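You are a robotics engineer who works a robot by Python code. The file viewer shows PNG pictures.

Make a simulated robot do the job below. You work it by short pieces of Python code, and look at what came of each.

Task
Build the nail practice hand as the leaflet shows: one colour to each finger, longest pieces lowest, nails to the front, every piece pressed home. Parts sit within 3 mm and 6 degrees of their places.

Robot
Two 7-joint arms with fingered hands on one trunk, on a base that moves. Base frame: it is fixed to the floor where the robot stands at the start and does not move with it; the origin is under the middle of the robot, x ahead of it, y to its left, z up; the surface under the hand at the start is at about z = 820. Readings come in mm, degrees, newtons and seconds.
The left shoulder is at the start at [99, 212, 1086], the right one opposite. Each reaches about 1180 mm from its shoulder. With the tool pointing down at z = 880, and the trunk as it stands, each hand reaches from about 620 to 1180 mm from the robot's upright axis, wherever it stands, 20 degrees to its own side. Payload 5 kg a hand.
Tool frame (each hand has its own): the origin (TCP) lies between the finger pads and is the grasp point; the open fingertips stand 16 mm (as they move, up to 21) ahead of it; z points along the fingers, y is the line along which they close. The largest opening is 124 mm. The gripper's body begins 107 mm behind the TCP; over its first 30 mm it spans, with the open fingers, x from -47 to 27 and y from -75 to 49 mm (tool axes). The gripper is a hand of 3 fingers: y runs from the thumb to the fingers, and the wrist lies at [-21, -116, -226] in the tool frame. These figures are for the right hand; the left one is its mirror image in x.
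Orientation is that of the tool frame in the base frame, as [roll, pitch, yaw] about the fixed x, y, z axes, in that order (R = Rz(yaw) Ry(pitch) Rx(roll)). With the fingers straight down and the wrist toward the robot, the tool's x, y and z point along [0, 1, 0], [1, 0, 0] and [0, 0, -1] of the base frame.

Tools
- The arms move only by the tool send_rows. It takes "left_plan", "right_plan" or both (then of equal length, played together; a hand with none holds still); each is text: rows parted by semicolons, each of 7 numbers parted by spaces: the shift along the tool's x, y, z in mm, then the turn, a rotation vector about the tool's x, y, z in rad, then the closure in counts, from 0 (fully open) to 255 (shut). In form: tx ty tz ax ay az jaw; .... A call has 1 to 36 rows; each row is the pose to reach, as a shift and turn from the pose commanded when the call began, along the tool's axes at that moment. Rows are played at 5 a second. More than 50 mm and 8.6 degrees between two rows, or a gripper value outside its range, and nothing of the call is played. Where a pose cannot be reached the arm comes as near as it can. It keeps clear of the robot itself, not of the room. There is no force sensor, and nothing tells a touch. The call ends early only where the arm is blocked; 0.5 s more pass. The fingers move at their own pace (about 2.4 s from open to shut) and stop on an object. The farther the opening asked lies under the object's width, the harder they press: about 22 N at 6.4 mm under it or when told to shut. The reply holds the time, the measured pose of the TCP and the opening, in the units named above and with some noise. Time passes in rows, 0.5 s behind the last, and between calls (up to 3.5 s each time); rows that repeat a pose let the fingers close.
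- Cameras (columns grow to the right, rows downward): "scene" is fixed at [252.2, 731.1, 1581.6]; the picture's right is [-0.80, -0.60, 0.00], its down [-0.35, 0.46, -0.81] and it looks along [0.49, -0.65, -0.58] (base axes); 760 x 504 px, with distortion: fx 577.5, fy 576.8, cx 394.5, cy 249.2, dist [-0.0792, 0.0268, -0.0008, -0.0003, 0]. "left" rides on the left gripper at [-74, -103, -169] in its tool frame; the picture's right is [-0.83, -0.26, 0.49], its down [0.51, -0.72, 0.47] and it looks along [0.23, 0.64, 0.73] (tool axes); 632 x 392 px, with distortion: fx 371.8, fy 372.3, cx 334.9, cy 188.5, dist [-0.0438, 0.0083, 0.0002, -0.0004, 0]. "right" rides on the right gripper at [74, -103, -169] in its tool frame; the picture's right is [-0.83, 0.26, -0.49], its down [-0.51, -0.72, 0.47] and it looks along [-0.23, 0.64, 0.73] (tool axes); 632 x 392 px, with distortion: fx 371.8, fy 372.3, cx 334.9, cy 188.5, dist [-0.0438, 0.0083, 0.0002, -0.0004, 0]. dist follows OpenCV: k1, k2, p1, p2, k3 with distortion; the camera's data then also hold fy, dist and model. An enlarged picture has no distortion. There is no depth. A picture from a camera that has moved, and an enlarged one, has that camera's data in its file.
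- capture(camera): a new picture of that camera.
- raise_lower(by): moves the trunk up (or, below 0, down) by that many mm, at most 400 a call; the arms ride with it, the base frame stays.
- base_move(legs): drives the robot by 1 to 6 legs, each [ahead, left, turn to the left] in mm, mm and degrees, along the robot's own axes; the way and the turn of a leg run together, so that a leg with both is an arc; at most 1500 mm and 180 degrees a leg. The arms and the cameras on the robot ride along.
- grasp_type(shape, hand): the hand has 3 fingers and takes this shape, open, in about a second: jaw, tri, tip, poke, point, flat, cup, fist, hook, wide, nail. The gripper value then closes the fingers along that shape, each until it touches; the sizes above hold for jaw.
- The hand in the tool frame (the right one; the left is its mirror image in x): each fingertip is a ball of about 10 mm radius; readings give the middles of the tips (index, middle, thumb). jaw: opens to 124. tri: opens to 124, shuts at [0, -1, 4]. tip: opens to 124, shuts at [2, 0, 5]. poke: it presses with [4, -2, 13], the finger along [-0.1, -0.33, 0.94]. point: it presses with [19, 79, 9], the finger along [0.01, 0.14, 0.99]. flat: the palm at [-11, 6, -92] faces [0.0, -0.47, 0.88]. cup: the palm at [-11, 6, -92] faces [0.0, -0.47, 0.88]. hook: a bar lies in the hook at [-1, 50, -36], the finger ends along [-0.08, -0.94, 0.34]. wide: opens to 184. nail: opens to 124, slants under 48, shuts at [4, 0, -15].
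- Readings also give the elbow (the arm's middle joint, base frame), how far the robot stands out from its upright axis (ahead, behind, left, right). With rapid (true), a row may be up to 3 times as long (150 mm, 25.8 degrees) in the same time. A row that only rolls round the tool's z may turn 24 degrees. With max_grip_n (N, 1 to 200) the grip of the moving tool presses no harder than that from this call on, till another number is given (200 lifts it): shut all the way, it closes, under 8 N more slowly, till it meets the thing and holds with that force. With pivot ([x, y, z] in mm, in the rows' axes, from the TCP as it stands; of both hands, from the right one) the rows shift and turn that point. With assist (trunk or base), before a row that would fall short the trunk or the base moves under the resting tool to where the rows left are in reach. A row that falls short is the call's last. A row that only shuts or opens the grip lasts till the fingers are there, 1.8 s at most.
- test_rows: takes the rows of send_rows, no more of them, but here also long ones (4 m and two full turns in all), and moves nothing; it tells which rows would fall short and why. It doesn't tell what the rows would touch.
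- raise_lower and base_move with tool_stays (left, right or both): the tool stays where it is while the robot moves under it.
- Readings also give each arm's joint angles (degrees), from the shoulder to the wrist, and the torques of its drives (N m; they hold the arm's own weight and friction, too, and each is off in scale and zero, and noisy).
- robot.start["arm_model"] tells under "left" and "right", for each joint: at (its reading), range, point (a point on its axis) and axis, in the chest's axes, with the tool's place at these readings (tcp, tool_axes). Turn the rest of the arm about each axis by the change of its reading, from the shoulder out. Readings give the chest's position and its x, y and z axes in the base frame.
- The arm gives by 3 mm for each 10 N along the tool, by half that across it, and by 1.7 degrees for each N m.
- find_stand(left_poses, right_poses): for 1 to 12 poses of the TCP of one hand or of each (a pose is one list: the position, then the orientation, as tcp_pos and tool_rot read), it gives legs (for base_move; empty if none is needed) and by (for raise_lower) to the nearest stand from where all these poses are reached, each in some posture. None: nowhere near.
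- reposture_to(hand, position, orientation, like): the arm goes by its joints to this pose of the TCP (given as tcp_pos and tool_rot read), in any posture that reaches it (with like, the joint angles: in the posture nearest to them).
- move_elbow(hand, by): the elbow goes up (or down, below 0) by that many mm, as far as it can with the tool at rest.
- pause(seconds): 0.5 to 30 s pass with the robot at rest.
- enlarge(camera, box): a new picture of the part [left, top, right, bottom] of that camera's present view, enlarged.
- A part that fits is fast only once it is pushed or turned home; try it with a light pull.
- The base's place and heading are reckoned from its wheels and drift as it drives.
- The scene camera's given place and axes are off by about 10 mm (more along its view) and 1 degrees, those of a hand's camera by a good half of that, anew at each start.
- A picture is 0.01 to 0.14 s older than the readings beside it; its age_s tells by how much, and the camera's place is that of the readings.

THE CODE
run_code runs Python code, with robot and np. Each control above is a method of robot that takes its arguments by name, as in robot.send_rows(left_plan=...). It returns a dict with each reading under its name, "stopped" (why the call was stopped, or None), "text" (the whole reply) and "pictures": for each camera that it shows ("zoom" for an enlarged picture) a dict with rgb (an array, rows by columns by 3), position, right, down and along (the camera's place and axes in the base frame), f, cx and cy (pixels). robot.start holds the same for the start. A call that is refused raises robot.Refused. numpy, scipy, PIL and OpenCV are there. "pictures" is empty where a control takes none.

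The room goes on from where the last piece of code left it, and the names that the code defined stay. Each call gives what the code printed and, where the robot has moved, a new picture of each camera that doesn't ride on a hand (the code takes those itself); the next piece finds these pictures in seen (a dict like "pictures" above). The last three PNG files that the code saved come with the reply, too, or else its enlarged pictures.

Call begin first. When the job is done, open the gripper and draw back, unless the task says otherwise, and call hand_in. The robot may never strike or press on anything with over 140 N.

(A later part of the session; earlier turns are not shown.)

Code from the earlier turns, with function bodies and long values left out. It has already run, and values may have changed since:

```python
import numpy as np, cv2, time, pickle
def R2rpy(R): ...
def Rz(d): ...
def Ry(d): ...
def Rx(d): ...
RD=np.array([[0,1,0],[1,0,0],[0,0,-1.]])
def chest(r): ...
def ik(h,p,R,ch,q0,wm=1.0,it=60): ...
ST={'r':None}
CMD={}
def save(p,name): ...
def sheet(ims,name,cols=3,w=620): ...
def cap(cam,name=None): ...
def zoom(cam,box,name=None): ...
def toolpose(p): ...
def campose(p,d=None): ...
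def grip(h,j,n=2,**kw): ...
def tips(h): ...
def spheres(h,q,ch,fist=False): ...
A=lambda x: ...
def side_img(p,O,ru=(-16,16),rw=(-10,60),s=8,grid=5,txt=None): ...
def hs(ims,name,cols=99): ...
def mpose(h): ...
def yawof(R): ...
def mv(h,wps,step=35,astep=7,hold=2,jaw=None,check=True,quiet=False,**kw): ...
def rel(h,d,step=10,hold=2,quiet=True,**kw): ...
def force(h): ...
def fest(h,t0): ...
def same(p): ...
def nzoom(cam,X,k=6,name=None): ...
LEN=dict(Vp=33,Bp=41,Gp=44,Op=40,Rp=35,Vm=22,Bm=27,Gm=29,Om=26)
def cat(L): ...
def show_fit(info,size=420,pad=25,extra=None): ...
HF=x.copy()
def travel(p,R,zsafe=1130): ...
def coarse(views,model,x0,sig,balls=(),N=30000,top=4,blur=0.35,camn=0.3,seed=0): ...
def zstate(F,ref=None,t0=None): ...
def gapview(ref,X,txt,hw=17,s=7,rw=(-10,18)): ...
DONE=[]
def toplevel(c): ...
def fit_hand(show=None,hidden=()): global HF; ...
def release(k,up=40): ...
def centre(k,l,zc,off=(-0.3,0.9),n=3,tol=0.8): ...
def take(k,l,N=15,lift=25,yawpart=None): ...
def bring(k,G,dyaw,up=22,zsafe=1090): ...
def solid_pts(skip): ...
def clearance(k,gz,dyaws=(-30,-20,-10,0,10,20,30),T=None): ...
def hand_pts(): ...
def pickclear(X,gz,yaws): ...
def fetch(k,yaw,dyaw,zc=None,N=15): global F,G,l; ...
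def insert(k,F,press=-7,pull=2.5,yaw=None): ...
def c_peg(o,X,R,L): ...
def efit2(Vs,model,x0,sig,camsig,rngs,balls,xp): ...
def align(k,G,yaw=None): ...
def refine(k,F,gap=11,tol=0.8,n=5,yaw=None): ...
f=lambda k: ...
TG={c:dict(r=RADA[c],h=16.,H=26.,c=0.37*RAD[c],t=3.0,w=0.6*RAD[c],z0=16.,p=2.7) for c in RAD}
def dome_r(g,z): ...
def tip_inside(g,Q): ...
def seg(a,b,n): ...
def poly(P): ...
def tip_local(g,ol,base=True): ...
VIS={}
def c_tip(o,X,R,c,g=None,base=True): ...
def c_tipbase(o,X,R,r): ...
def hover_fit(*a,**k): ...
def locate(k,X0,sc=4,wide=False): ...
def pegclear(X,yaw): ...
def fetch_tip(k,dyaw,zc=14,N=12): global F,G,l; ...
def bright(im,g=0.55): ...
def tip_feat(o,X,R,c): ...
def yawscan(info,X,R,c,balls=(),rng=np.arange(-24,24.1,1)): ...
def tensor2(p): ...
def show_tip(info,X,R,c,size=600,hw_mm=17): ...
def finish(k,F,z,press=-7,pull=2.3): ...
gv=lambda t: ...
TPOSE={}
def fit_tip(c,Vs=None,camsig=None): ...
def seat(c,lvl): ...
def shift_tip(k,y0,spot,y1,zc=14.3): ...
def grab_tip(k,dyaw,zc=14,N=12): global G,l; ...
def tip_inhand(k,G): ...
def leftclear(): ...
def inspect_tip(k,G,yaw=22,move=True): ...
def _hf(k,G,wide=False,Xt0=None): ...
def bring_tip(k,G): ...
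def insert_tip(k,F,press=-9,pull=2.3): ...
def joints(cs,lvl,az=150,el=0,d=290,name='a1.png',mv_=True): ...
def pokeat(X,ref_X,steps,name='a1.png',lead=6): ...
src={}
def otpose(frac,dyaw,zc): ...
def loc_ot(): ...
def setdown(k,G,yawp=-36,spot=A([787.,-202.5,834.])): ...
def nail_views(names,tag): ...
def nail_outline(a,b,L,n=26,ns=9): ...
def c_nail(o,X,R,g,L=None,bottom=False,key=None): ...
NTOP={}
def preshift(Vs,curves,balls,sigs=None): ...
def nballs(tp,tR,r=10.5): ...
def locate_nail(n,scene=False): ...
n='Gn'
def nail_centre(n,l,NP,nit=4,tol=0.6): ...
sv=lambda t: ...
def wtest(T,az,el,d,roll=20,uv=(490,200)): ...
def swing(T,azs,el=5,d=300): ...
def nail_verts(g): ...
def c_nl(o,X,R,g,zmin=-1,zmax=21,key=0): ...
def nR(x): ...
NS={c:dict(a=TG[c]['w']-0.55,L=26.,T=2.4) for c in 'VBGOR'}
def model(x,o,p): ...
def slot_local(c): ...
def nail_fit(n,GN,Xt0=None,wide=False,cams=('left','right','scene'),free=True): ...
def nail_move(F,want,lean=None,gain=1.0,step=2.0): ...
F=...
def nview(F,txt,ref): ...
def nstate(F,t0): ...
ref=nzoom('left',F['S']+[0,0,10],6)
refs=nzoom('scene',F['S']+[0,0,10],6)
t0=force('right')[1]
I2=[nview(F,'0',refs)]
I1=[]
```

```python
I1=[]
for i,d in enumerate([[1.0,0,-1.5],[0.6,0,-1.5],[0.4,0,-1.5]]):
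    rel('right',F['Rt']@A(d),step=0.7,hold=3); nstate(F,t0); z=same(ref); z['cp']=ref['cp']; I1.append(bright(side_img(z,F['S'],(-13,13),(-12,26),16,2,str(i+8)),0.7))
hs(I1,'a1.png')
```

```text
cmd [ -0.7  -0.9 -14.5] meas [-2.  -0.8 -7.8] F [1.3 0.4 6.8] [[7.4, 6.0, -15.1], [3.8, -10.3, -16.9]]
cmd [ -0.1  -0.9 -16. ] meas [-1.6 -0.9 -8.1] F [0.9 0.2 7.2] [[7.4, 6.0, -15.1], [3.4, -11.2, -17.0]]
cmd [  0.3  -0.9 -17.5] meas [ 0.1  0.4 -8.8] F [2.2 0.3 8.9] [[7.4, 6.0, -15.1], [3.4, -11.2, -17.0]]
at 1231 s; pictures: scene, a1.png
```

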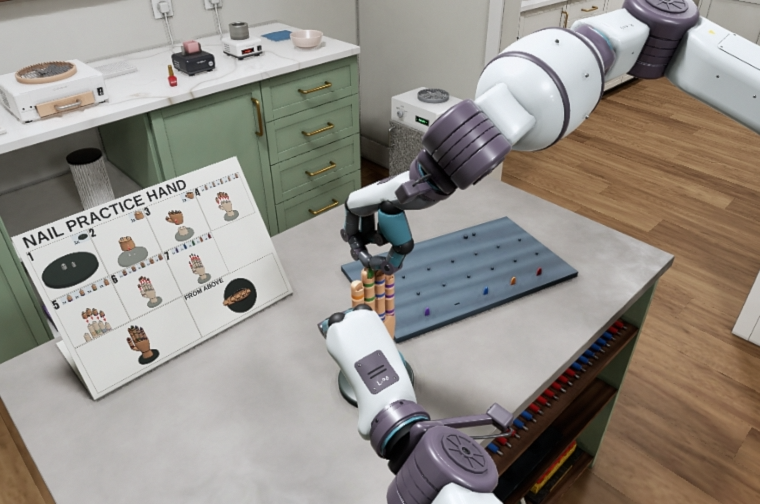

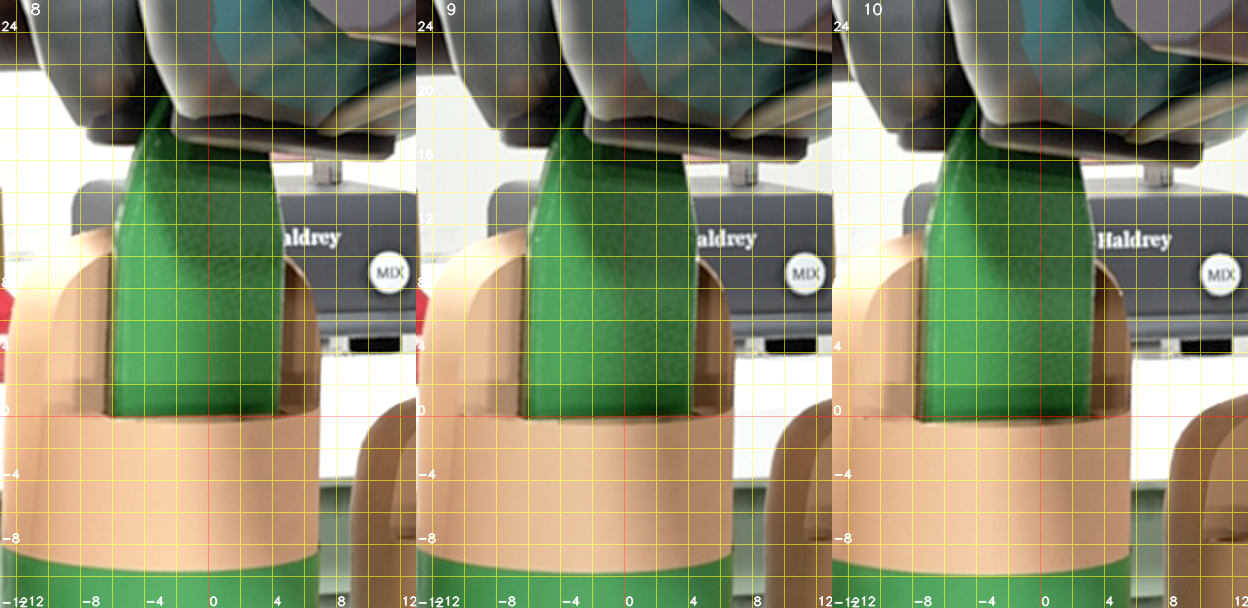

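```python
I1=[]
for i,d in enumerate([[-1.5,0,8],[0,0,2],[0,0,1.5]]):
    rel('right',F['Rt']@A(d),step=1,hold=3); nstate(F,t0); z=same(ref); z['cp']=ref['cp']; I1.append(bright(side_img(z,F['S'],(-13,13),(-12,26),16,2,str(i+11)),0.7))
hs(I1,'a1.png')
pl=cap('left'); save(pl,'a3.png')
z2=zoom('scene',[105,315,185,372]); sheet([cv2.resize(z2['rgb'][50:260,200:400],None,fx=4,fy=4,interpolation=cv2.INTER_CUBIC)],'a2.png',1,800)
```

```text
cmd [-1.2 -0.9 -9.5] meas [-2.5 -0.2 -8.1] F [1.3 0.6 1.1] [[7.4, 6.0, -15.1], [3.4, -11.2, -17.0]]
cmd [-1.2 -0.9 -7.5] meas [-2.3 -0.4 -7.8] F [ 0.   0.1 -0.2] [[7.4, 6.0, -13.3], [3.4, -11.2, -17.0]]
cmd [-1.2 -0.9 -6. ] meas [-2.1 -0.3 -6.9] F [-1.6  0.2 -2.4] [[5.9, 6.0, -13.8], [3.1, -10.3, -16.9]]
at 1236 s; pictures: scene, a1.png, a3.png, a2.png
```

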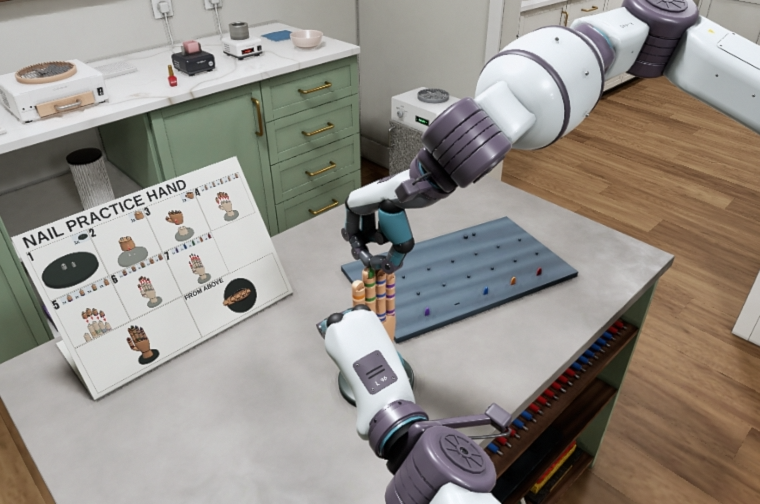

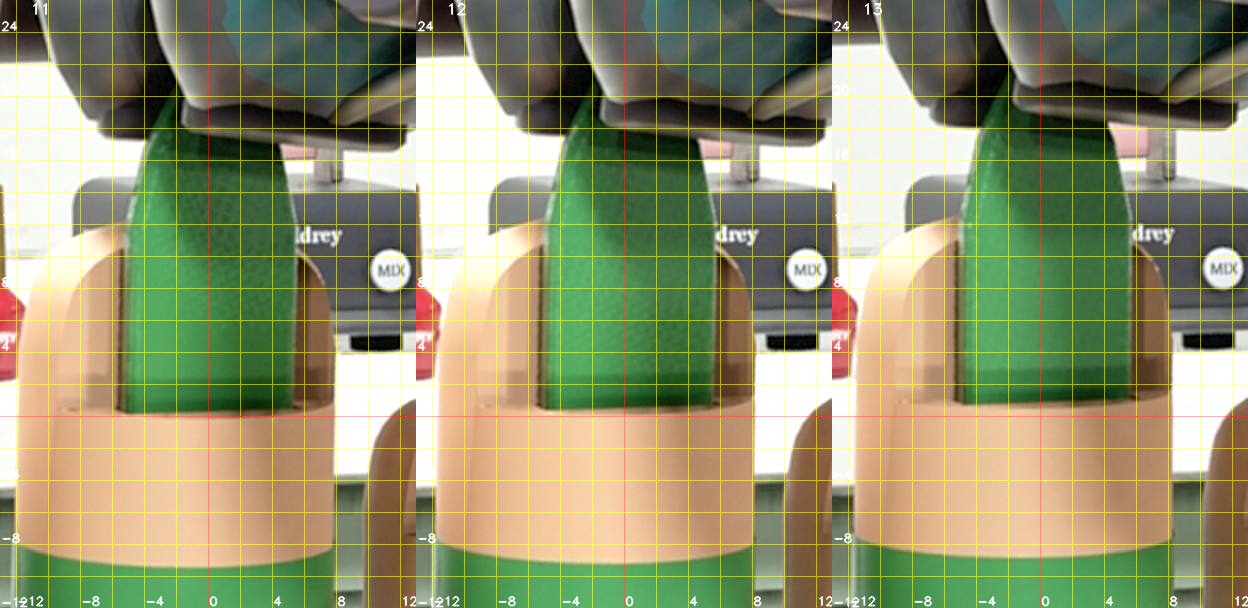

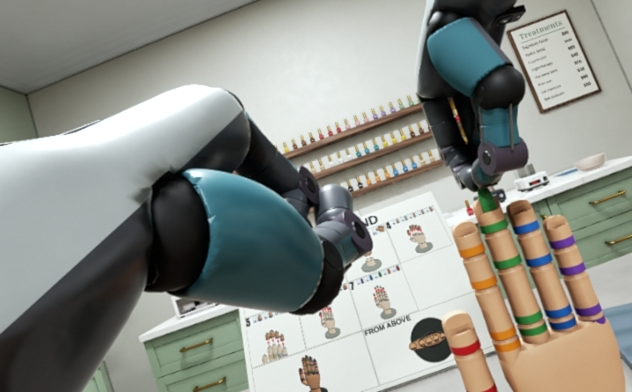

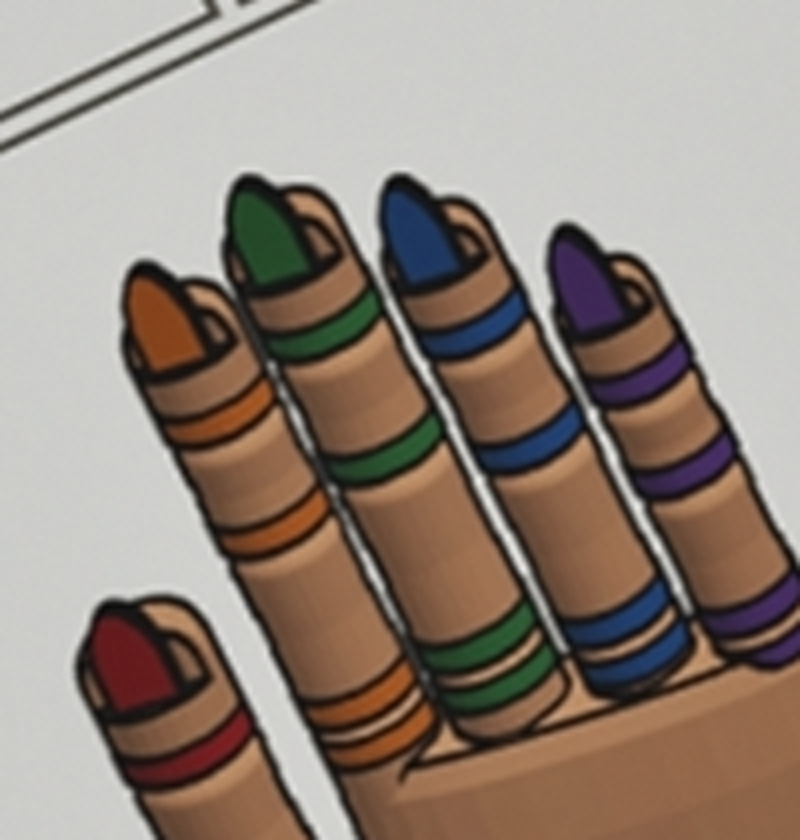

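```python
print(LEN['Gm'],LEN['Gp'])
I1=[]
for i,d in enumerate([[0,0,1.5],[0,0,1.0],[0,0,-3.5]]):
    rel('right',F['Rt']@A(d),step=1,hold=3); nstate(F,t0); z=same(ref); z['cp']=ref['cp']; I1.append(bright(side_img(z,F['S'],(-13,13),(-12,26),16,2,str(i+14)),0.7))
hs(I1,'a1.png')
```

```text
29 44
cmd [-1.2 -0.9 -4.5] meas [-2.8  0.7 -7.2] F [ 0.1  0.4 -2.4] [[5.9, 6.0, -13.8], [3.1, -10.3, -16.9]]
cmd [-1.2 -0.9 -3.5] meas [-2.1  1.8 -3.4] F [ 0.1  1.  -0.6] [[6.7, 5.7, -15.2], [2.9, -7.6, -16.7]]
cmd [-1.2 -0.9 -7. ] meas [-1.9  0.4 -4.5] F [1.1 1.  1.8] [[6.7, 5.7, -15.2], [3.2, -8.8, -17.6]]
at 1240 s; pictures: scene, a1.png
```

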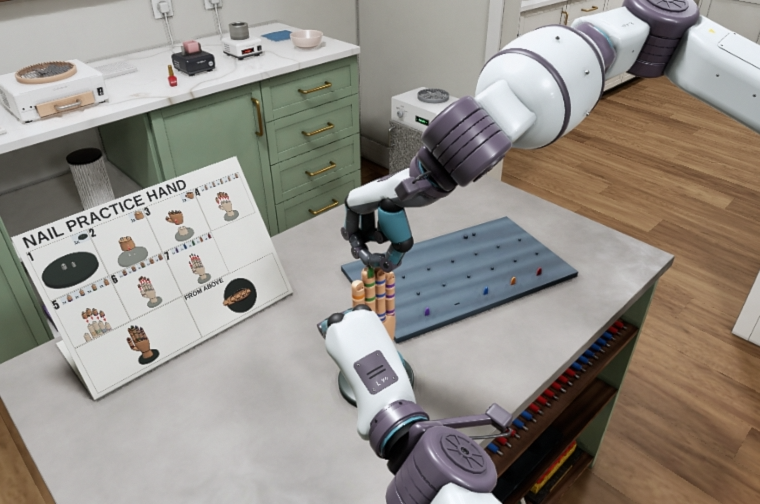

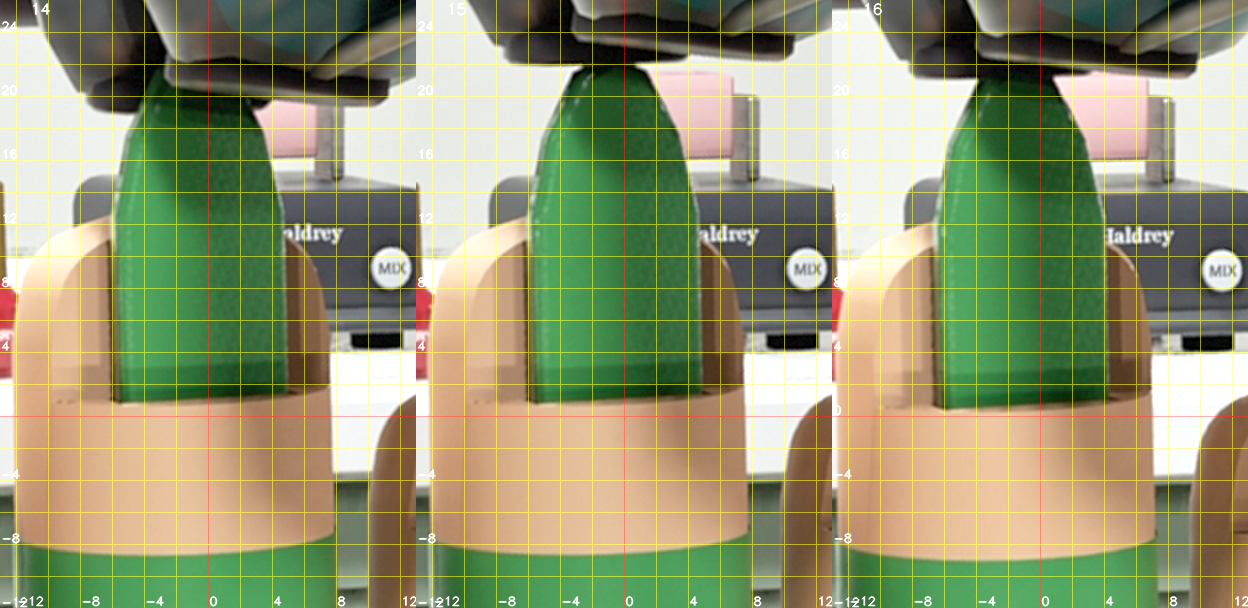

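```python
rel('right',[0,0,8],step=2,hold=1); grip('right',222,3); rel('right',[0,0,45],step=12); DONE.append('Gn')
open('lib39.py','w').write('''
def seated(n,cams=('left','scene')):
    c=n[0]; g=NS[c]; Xt0=np.r_[HF[:3]+Rz(HF[3])@TPOSE[c][0],HF[3]+TPOSE[c][1]]
    Vs=[nzoom(cm,Xt0[:3]+[0,0,19],6) for cm in cams]; VIS.clear()
    for i,p in enumerate(Vs): p['key']=i
    L0=slot_local(c)-[0,0,5]
    def model(x,o,p):
        Rt=Rz(x[3]); Xn=x[:3]+Rt@(L0+x[4:7]); Rn=Rt@nR(x[7:10])
        P,T=c_tip(o,x[:3],Rt,c); kk=('occ',p['key'])
        if kk not in VIS:
            ol=Rn.T@(o-Xn); Q=(P-Xn)@Rn; m=np.ones(len(P),bool)
            for xs in (-1.2,0,1.2):
                t=(xs-ol[0])/(Q[:,0]-ol[0]); W=ol+t[:,None]*(Q-ol); m&=~((t<1.004)&(abs(W[:,1])<g['a']+0.5)&(W[:,2]>4)&(W[:,2]<26))
            VIS[kk]=m
        m=VIS[kk]
        return cat([(P[m],T[m]),c_nl(o,Xn,Rn,g,zmin=6,zmax=27)])
    x0=np.r_[Xt0,np.zeros(6)]; d=coarse(Vs,model,x0,[1.3,1.3,.8,1.5,.1,.2,.6,.5,.5,.5],N=12000,top=1)[0]
    x,cov,info=efit2(Vs,model,x0+d,[2,2,1.5,3,.5,.6,2,4,4,4],[.8,.4,.5][:len(Vs)],(0.9,0.6,0.4),(),x0)
    print(n,'tip off',(x[:4]-Xt0).round(1),'nail vs 5 mm seat',x[4:7].round(2),'tilts/yaw',x[7:].round(1),'inl',[int(f['inl'].sum()) for f in info])
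    SEATED[n]=x; return show_fit(info,500)
''')
exec(open('lib39.py').read()); SEATED={}
sheet(seated('Gn'),'a1.png',2,500)
```

```text
Gn tip off [ 0.9 -1.  -0.5 -0.1] nail vs 5 mm seat [ 0.19 -0.34 -0.2 ] tilts/yaw [-1.6 -0.8 -1.1] inl [191, 174]
at 1244 s; pictures: scene, a1.png
```

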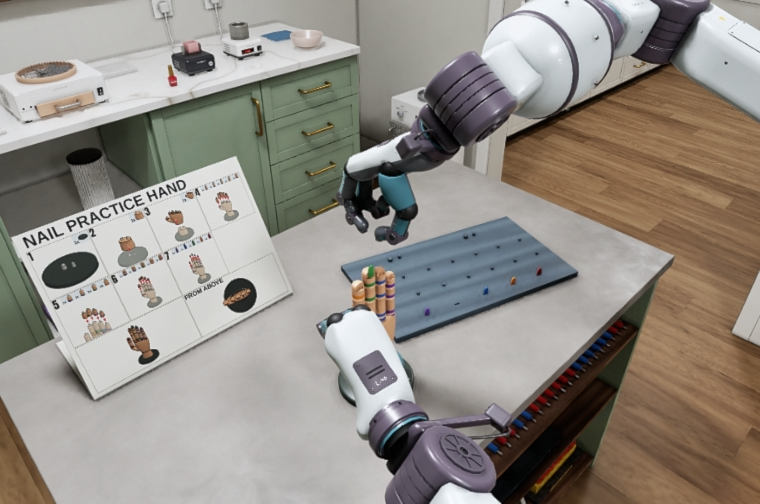

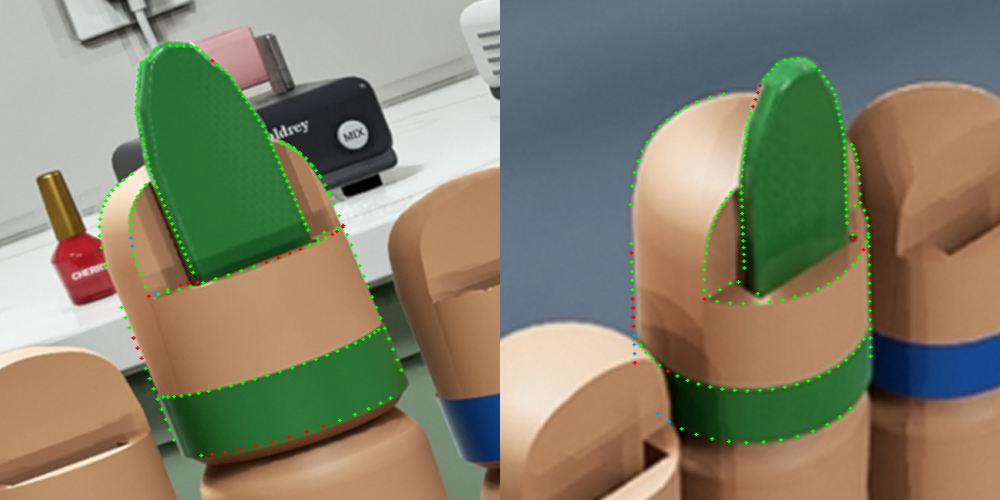

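```python
def armclear(p,R,ups=(0,30,80,150,250)):
    ch=chest(ST['r']); P=hand_pts(); out=[]
    for up in ups:
        q,e,mg=ik('right',A(p)+[0,0,up],R,ch,[125,30,-105,100,-120,80,-80-yawof(R)],it=40)
        out.append((round(min(np.linalg.norm(P-c,axis=1).min()-r for c,r in spheres('right',q,ch))),round(mg),round(e)))
    return out
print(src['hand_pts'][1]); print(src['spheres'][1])
n='Vn'; NP=A([4.2,-1.0,-9.3])
for roll in (0,8,12):
    R=Rz(-26.5)@Rx(roll)@RD; print(roll,armclear(NTOP[n]-R@NP,R))
print({c:(HF[:3]+Rz(HF[3])@TPOSE[c][0]).round(1) for c in TPOSE})
```

```text
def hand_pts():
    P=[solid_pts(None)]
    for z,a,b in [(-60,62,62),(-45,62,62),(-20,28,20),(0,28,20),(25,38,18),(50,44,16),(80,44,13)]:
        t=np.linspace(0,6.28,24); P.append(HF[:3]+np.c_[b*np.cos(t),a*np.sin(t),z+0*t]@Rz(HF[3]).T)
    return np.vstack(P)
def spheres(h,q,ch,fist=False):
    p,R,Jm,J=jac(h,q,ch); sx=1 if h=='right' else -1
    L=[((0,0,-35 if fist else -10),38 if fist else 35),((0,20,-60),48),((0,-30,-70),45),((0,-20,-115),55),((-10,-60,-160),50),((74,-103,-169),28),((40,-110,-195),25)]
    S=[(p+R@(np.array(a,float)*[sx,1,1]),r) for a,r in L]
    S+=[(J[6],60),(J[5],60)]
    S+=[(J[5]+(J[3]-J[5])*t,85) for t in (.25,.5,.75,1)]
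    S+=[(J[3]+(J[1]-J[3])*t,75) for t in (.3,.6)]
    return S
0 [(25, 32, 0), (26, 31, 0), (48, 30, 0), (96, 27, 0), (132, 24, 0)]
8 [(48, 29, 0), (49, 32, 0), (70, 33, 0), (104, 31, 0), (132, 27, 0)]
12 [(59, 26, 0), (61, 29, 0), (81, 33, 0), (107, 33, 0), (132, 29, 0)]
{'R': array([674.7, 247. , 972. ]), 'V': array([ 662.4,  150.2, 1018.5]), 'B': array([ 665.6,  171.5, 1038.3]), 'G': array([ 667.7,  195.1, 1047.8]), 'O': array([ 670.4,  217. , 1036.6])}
at 1244 s; pictures: none, as the robot has not moved
```

```python
open('lib40.py','w').write('''
def pick_nail(n,roll=0,NP=A([4.2,-1.0,-9.3]),N=10):
    R=Rz(-26.5)@Rx(roll)@RD; grip('right',222,3)
    travel(NTOP[n]-R@NP+[0,0,18],R,1160)
    l,info=locate_nail(n); e=R@(l-NP)+[0,0,18]
    if np.linalg.norm(e)>4: raise RuntimeError('nail not where expected %s'%e)
    rel('right',e*[0.6,0.6,0.3]-[0,0,18],step=4,hold=3)
    l,info=locate_nail(n)
    for i in range(5):
        d=l-NP
        if abs(d[0])<0.8 and abs(d[1])<0.8 and -0.6<d[2]<0.6: break
        rel('right',R@(d*[0.6,0.6,0.7]),step=2,hold=3); l,info=locate_nail(n)
    if np.abs(l-NP).max()>1.6: raise RuntimeError('not centred')
    sv=lambda t:bright(side_img(nzoom('scene',NTOP[n],6),NTOP[n],(-14,14),(-23,17),10,5,t),0.7)
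    ims=[cv2.resize(show_fit(info,400)[0],(400,400)),sv('open')]
    w=grip('right',255,6,max_grip_n=N); print(w,tips('right').tolist()); ims.append(sv('shut'))
    tp,tR=mpose('right'); GN=dict(p=l+tR.T@[0,0,-26],R=tR.T@Rz(-26.5))
    rel('right',[0,0,4],step=1,hold=2); ims.append(sv('4')); rel('right',[0,0,8],step=1.2,hold=2); ims.append(sv('12'))
    save(np.hstack(ims),'a3.png'); return GN
def held_nail(n,GN,cams=('left','right','scene'),extra=()):
    g=NS[n[0]]; tp,tR=mpose('right'); X0=tp+tR@GN['p']; R0=tR@GN['R']; B=nballs(tp,tR,10)
    Vs=[nzoom(cm,X0+[0,0,12],6) for cm in cams]+list(extra)
    for i,p in enumerate(Vs): p['key']=i
    for it in range(2):
        VIS.clear(); model=lambda x,o,p:c_nl(o,x[:3],R0@nR(x[3:6]),g); x0=np.r_[X0,0,0,0]
        d=coarse(Vs,model,x0,[1.6,1.6,1.2,4,3,3] if it==0 else [.4,.4,.4,1,1,1],B,N=30000 if it==0 else 3000,top=1)[0]
        x,cov,info=efit2(Vs,model,x0+d,[3,3,2,8,8,8],[.8 if p['cam']=='left' else .4 for p in Vs],(0.9,0.6,0.4),B,x0)
        print('shift',(x[:3]-X0).round(1),'turn',x[3:].round(1),'+-',np.sqrt(np.diag(cov))[3:].round(1),[int(f['inl'].sum()) for f in info])
        X0=x[:3]; R0=R0@nR(x[3:6])
    sheet(show_fit(info,450),'a2.png',len(info),450)
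    ir=cams.index('right'); tp2=toolpose(Vs[ir])[0]+(info[ir]['cp'][0]-campose(Vs[ir])[0]); tR=toolpose(Vs[ir])[1]
    G=dict(p=tR.T@(X0-tp2),R=tR.T@R0); print('top in tool',(G['p']+G['R']@[0,0,26]).round(1)); return G
def slotpose(c):
    Xt=np.r_[HF[:3]+Rz(HF[3])@TPOSE[c][0],HF[3]+TPOSE[c][1]]; return Xt[:3]+Rz(Xt[3])@slot_local(c),Rz(Xt[3])
''')
exec(open('lib40.py').read())
# update the model's place from the seated green tip
x=SEATED['Gn']; HF[:2]+=0.7*(x[:2]-(HF[:3]+Rz(HF[3])@TPOSE['G'][0])[:2]); print(HF)
GN=pick_nail('Vn',8)
```

```text
[666.83 184.   880.2   -7.3 ]
seen [ 1.02 -1.16  0.  ] top in tool [-1.68  1.15  7.82] inl 15
Traceback (most recent call last):
  File "code160", line 39, in <module>
    GN=pick_nail('Vn',8)
RuntimeError: nail not where expected [ 0.39 -4.04  0.23]
at 1250 s; pictures: scene, 2970_zoom.png
```

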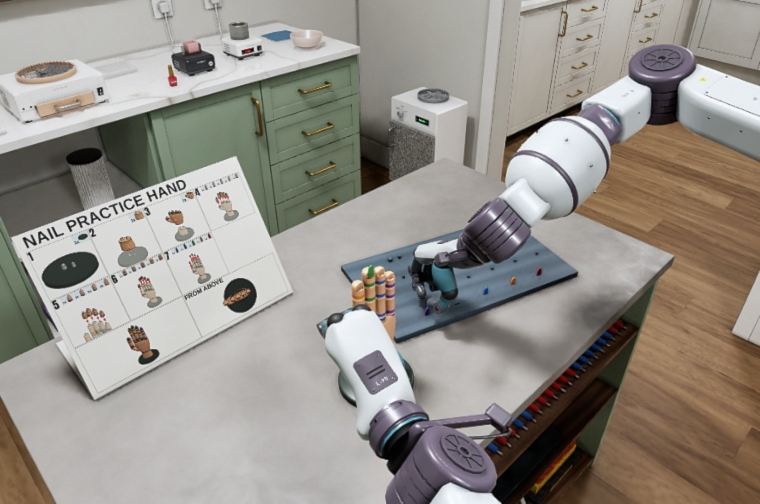

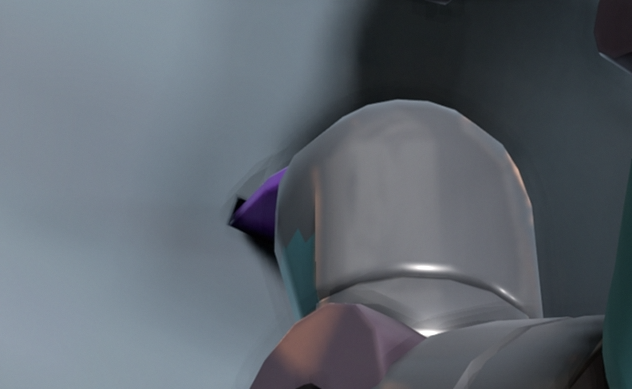

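```python
_src=open('lib40.py').read()
_src=_src.replace("""    travel(NTOP[n]-R@NP+[0,0,18],R,1160)
    l,info=locate_nail(n); e=R@(l-NP)+[0,0,18]
    if np.linalg.norm(e)>4: raise RuntimeError('nail not where expected %s'%e)
    rel('right',e*[0.6,0.6,0.3]-[0,0,18],step=4,hold=3)
""","""    off=R@[-9,-3,0]*[1,1,0]+[0,0,15]; pg=NTOP[n]-R@NP
    if np.linalg.norm(CMD['right'][0]-pg)<30: mv('right',[(pg+off,R)],step=5,hold=3,quiet=True,check=False)
    else: travel(pg+off,R,1160)
    l,info=locate_nail(n); e=R@(l-NP)+off; print('err',e)
    if np.linalg.norm(e)>5 or info[0]['inl'].sum()<25: sheet(show_fit(info,500),'a3.png',1,500); raise RuntimeError('nail not where expected %s'%e)
    pg=pg+e*[0.8,0.8,0.3]
    mv('right',[(pg+[0,0,9],R),(pg,R)],step=4,hold=3,quiet=True,check=False)
""")
open('lib40.py','w').write(_src); exec(_src)
GN=pick_nail('Vn',8)
```

```text
seen [-0.76 -0.6   0.  ] top in tool [8.82 2.56 6.53] inl 57
err [-0.45 -2.16 -0.03]
seen [-0.   -0.23  0.  ] top in tool [  3.41  -0.53 -10.05] inl 37
seen [-0.19 -0.27  0.  ] top in tool [ 3.64 -1.4  -9.84] inl 37
0.0 [[5.7, 6.8, -14.0], [-13.2, -5.6, -67.5], [3.6, -10.2, -16.1]]
at 1260 s; pictures: scene, a3.png
```

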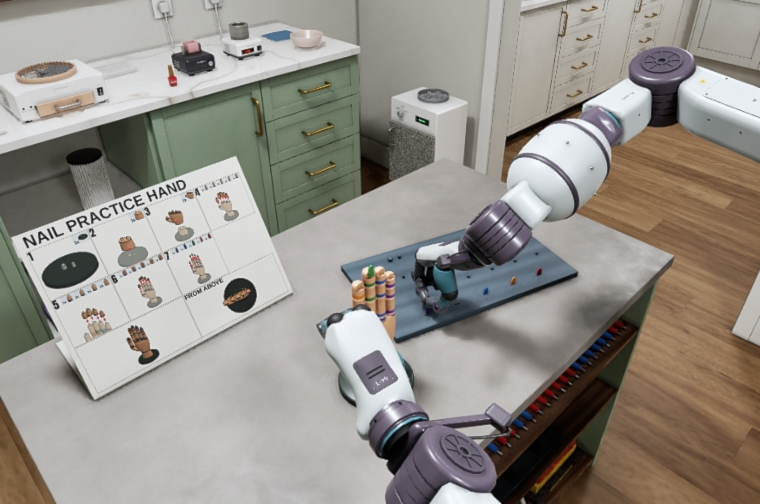

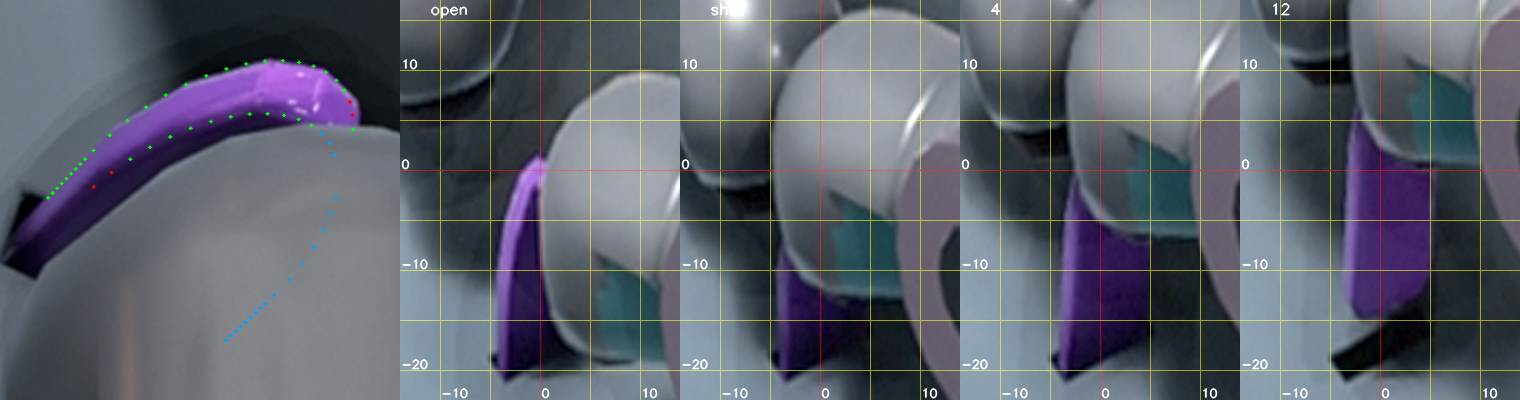

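```python
n='Vn'; S,Rs=slotpose('V'); print(S)
rel('right',[0,0,30],step=8,hold=0)
print(wtest(S+[0,0,25],152,5,300))
swing(S+[0,0,30],(152,),5)
Rt=Rs@GN['R'].T
travel(S+Rs@[-4,-3,50]-Rt@GN['p'],Rt,1160); print(leftclear())
GN=held_nail(n,GN)
```

```text
[ 658.43  150.21 1035.06]
{'p': [607.0, 284.0, 1059.0], 'q': [33.0, 80.0, -18.0, 131.0, 147.0, 23.0, -63.0], 'e': 0, 'm': 13, 'low': 190, 'model': 75, 'right': 156}
(78, 87)
shift [ 2.9 -1.5 -0.7] turn [-1.5 -3.8 -0.1] +- [0.6 0.9 1. ] [55, 15, 57]
shift [ 0.3 -0.2 -0.2] turn [-0.  -0.1 -0.1] +- [0.6 0.9 1. ] [56, 13, 57]
top in tool [ 2.8 -0.1 -8.7]
at 1267 s; pictures: scene, a2.png
```

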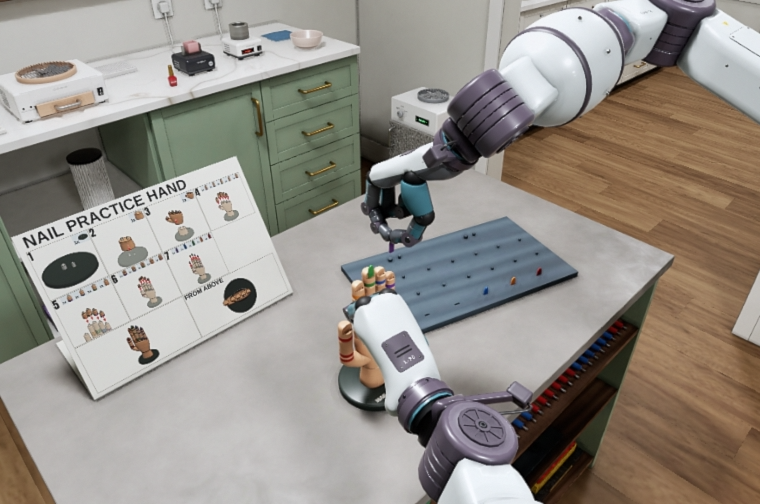

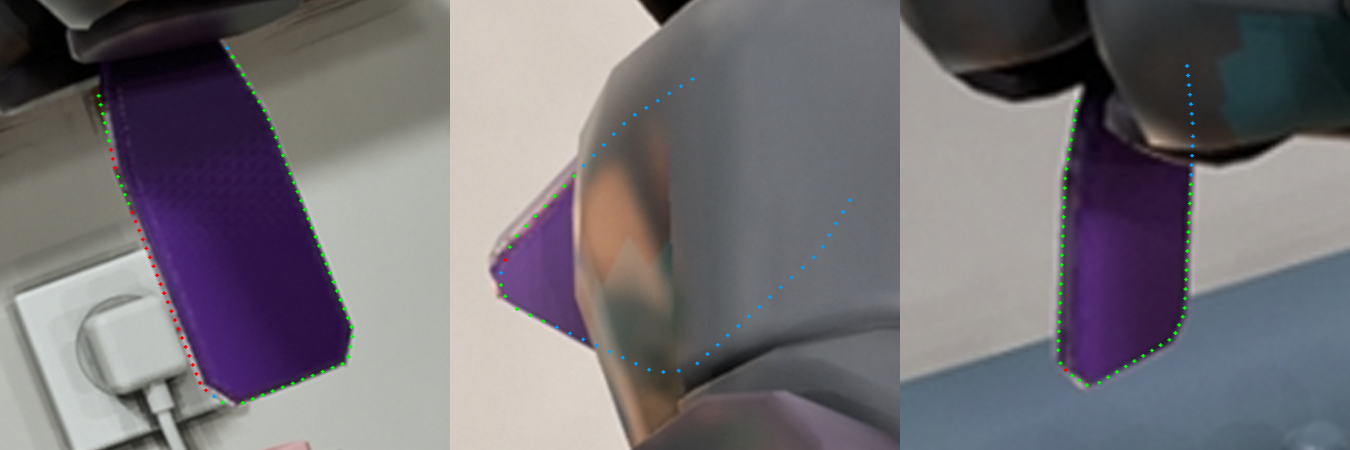

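```python
for c in 'VBGOR': NS[c]['a']=round(TG[c]['r']/2,2); NS[c]['T']=2.3
def two_view(n,GN,T,az2=112,azf=138):
    tp,tR=mpose('right'); X0=tp+tR@GN['p']
    e=nzoom('left',X0+[0,0,12],6); e['cp']=campose(e)
    swing(T,(132,az2),5); G=held_nail(n,GN,extra=[e]); return G
GN=two_view(n,GN,S+[0,0,40])
swing(S+[0,0,8],(125,138),5)
def hover(n,GN,lean=-1.5):
    S,Rs=slotpose(n[0]); Rt=Rs@Ry(lean)@GN['R'].T; print('hand rpy',R2rpy(Rt@RD.T))
    mv('right',[(S+Rs@[-2.5,0,17]-Rt@GN['p'],Rt)],step=5,astep=2,hold=3,quiet=True)
    F=nail_fit(n,GN,wide=True); sheet(show_fit(F['info'],600),'a1.png',3,600); print(leftclear()); return F
F=hover(n,GN)
```

```text
shift [0.2 0.2 0.6] turn [-0.4 -0.4 -3.9] +- [0.4 0.5 0.5] [77, 14, 58, 78]
shift [0. 0. 0.] turn [ 0. -0.  0.] +- [0.4 0.5 0.5] [76, 14, 56, 78]
top in tool [ 3.3 -0.6 -8.9]
hand rpy [10.    2.97 -4.03]
nail-slot [-0.71  1.31 18.87] +- [0.11 0.1  0.08] top leans back/left, yaw [-3.4  1.  -0.9] tip moved [-0.8 -0.1 -0.5  0.1] inl [209, 111, 187]
(59, 95)
at 1276 s; pictures: scene, a2.png, a1.png
```

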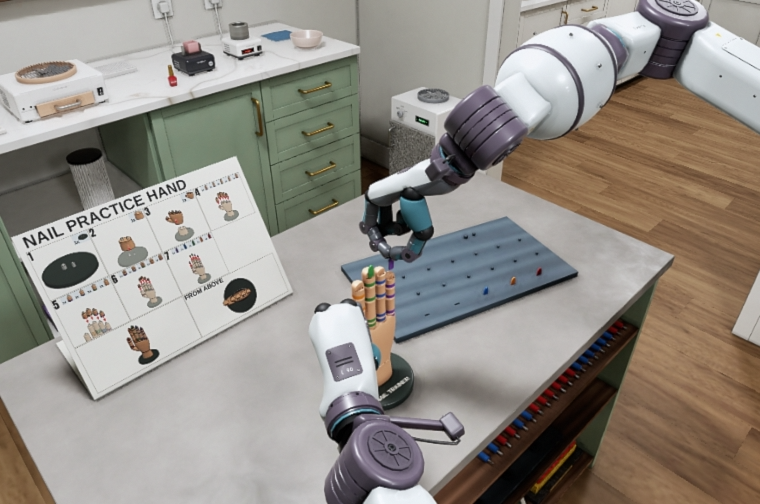

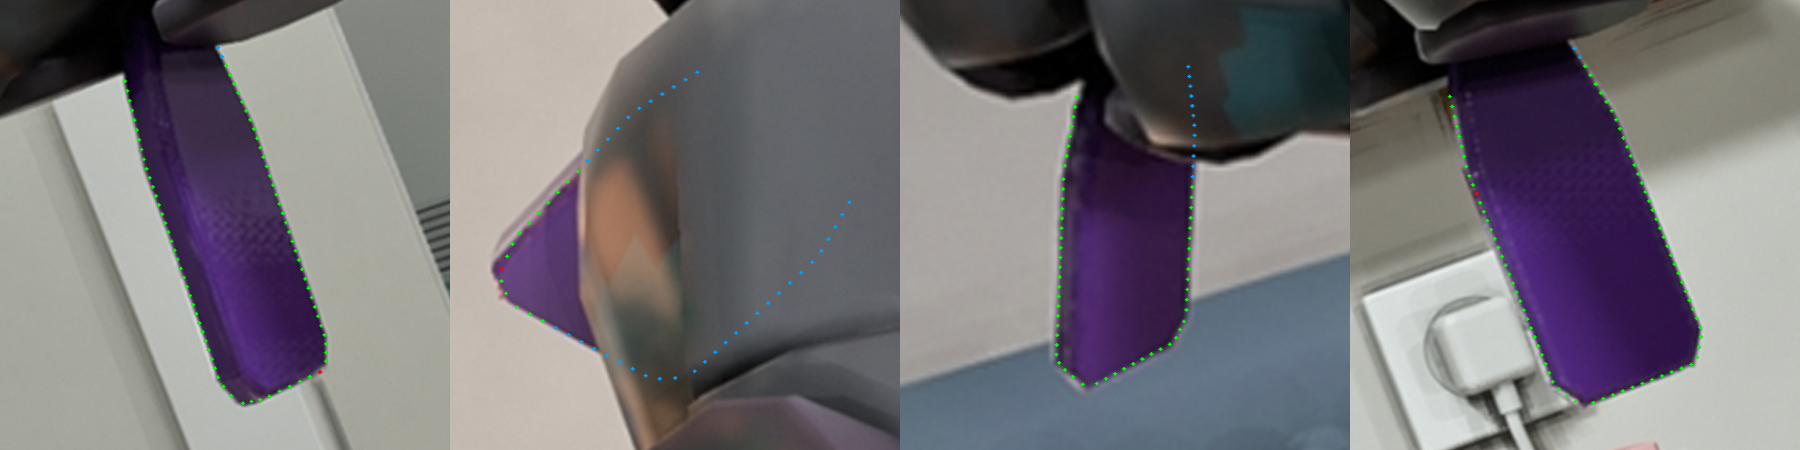

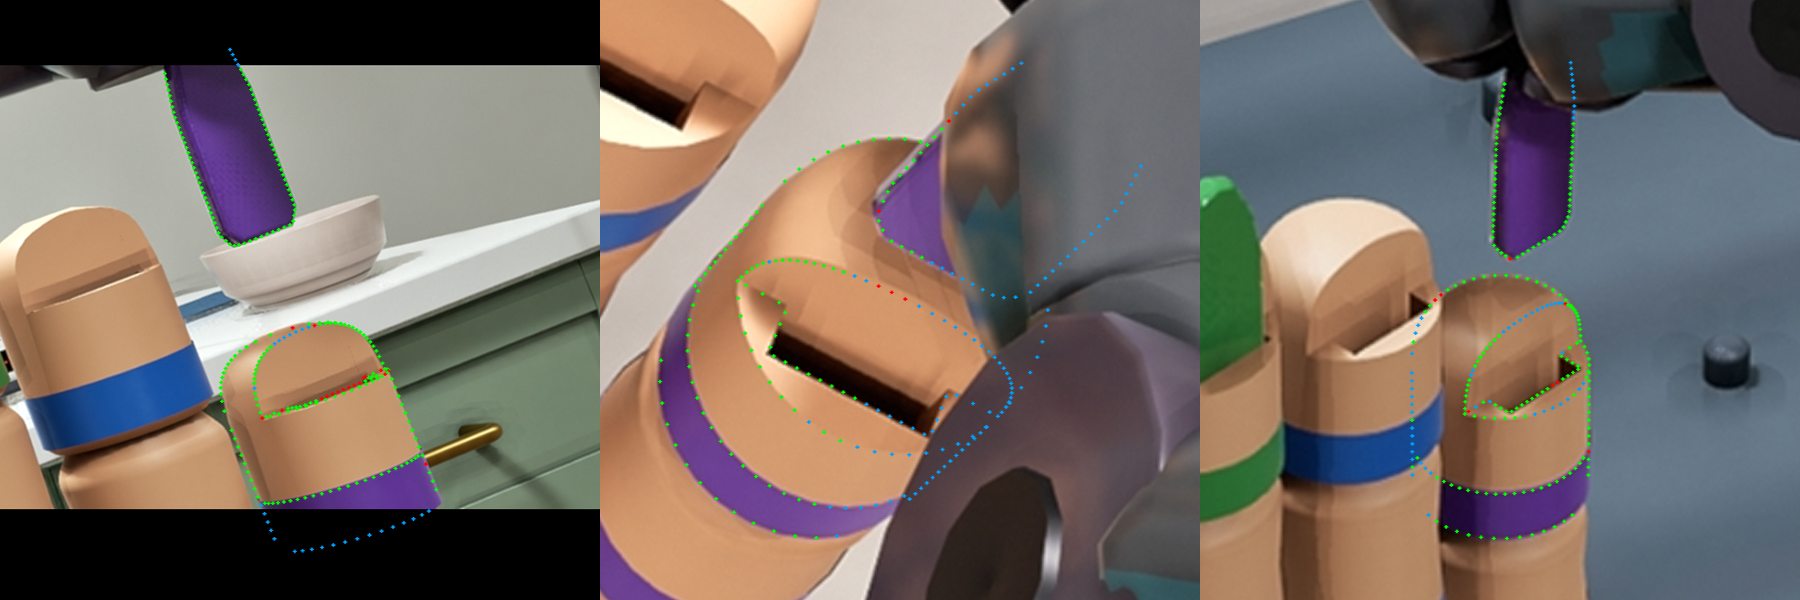

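```python
def nail_align(n,F):
    nail_move(F,[-2.0,0,10],lean=-2.0 if abs(F['ang']-[-1.5,0,0]).max()>2.2 else None,gain=0.8); F=nail_fit(n,F['G'],F['Xt'])
    if F['d'][0]>-0.2: nail_move(F,[-1.5,0,10],gain=0.8); F=nail_fit(n,F['G'],F['Xt'])
    nail_move(F,[-0.8,0,4.5],gain=0.6); F=nail_fit(n,F['G'],F['Xt'])
    for i in range(6):
        d=F['d']
        if -0.2<d[0]<0.7 and abs(d[1])<0.85 and d[2]<4.2: break
        nail_move(F,[0.25,0,2.8],gain=0.5,step=1); F=nail_fit(n,F['G'],F['Xt'])
    sheet(show_fit(F['info'],600),'a1.png',3,600); return F
F=nail_align(n,F)
```

```text
nail-slot [-2.   -0.12  9.34] +- [0.11 0.1  0.08] top leans back/left, yaw [-3.3  0.9 -0.6] tip moved [-0.2  0.5  0.  -0.3] inl [212, 104, 177]
nail-slot [-2.07  0.09  4.15] +- [0.11 0.1  0.08] top leans back/left, yaw [-3.2  0.4 -1.4] tip moved [-0.1  0.2  0.1  0. ] inl [191, 97, 168]
nail-slot [-0.1   0.28  2.83] +- [0.11 0.1  0.08] top leans back/left, yaw [-2.4 -0.  -2. ] tip moved [ 0.  -0.2 -0.   0.3] inl [201, 93, 165]
at 1280 s; pictures: scene, a1.png
```

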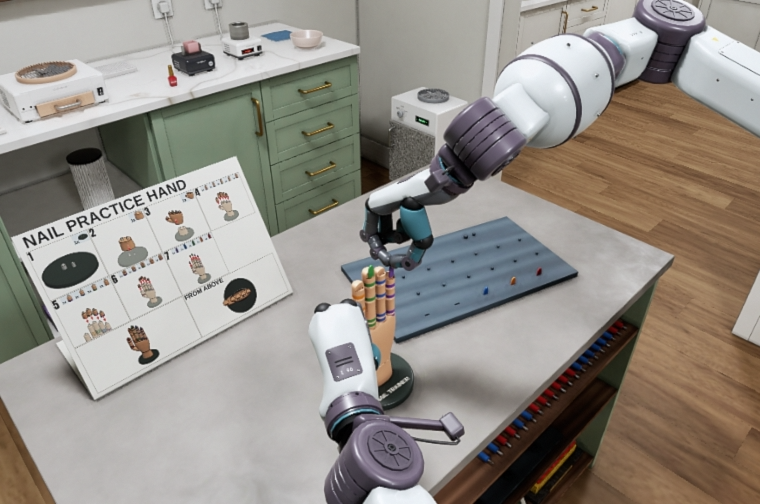

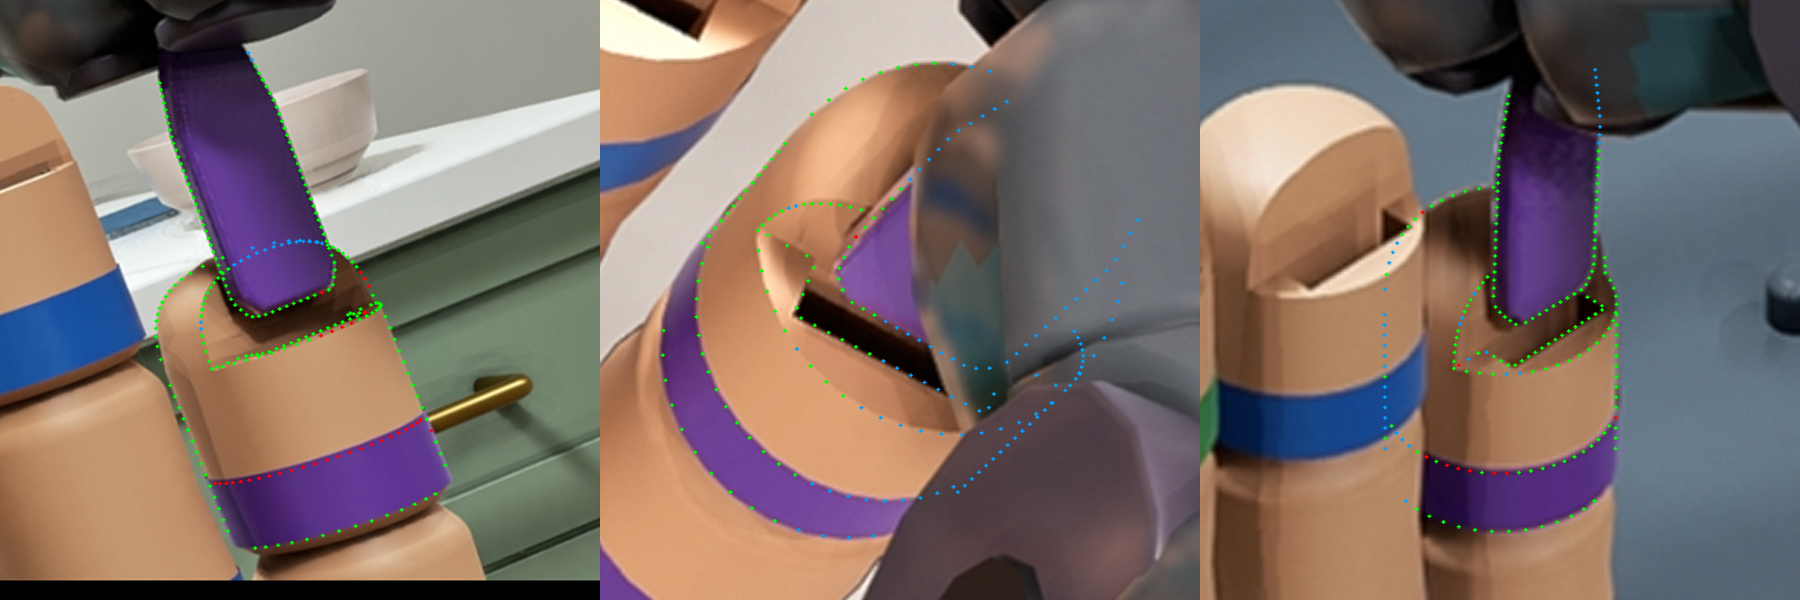

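```python
def nail_enter(n,F):
    global ref,refs,t0
    ref=nzoom('left',F['S']+[0,0,10],6); ref['cp']=campose(ref); refs=nzoom('scene',F['S']+[0,0,10],6); refs['cp']=campose(refs)
    t0=force('right')[1]; nstate(F,t0); I1=[nview(F,'0',ref)]; I2=[nview(F,'0',refs)]
    d=F['d']; tot=d[2]+3.0
    for i,s in enumerate([[0.3-0.5*d[0],-0.3*d[1],-tot/3],[0.1,0,-tot/3],[0,0,-tot/3]]):
        rel('right',F['Rt']@A(s),step=0.7,hold=3); nstate(F,t0); I1.append(nview(F,str(i+1),ref)); I2.append(nview(F,str(i+1),refs))
        if fest('right',t0)[2]>2.2: print('force early'); break
    hs(I1+I2,'a1.png')
def nail_steps(F,steps,name='a2.png'):
    I1=[]
    for i,d in enumerate(steps):
        rel('right',F['Rt']@A(d),step=0.9,hold=3); nstate(F,t0); z=same(ref); z['cp']=ref['cp']; I1.append(bright(side_img(z,F['S'],(-12,12),(-12,26),12,2,'%g'%d[2]),0.7))
    hs(I1,name)
nail_enter(n,F)
```

```text
cmd [-0.4 -1.2  2. ] meas [-0.4  0.7  2.6] F [-0. -0. -0.] [[5.7, 6.8, -14.0], [3.6, -10.2, -16.1]]
cmd [-0.  -1.3  0. ] meas [-0.2  0.5 -0.2] F [ 1.3 -0.1 -0.4] [[5.7, 6.8, -14.0], [3.6, -10.2, -16.1]]
cmd [ 0.1 -1.3 -1.9] meas [ 0.9  1.5 -0.9] F [ 0.5  0.3 -0.4] [[5.7, 6.8, -14.0], [3.6, -10.2, -16.1]]
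cmd [ 0.1 -1.3 -3.9] meas [ 0.8  1.4 -3. ] F [ 0.9 -0.  -0.8] [[5.7, 6.8, -14.0], [3.6, -10.2, -16.1]]
at 1284 s; pictures: scene, a1.png
```

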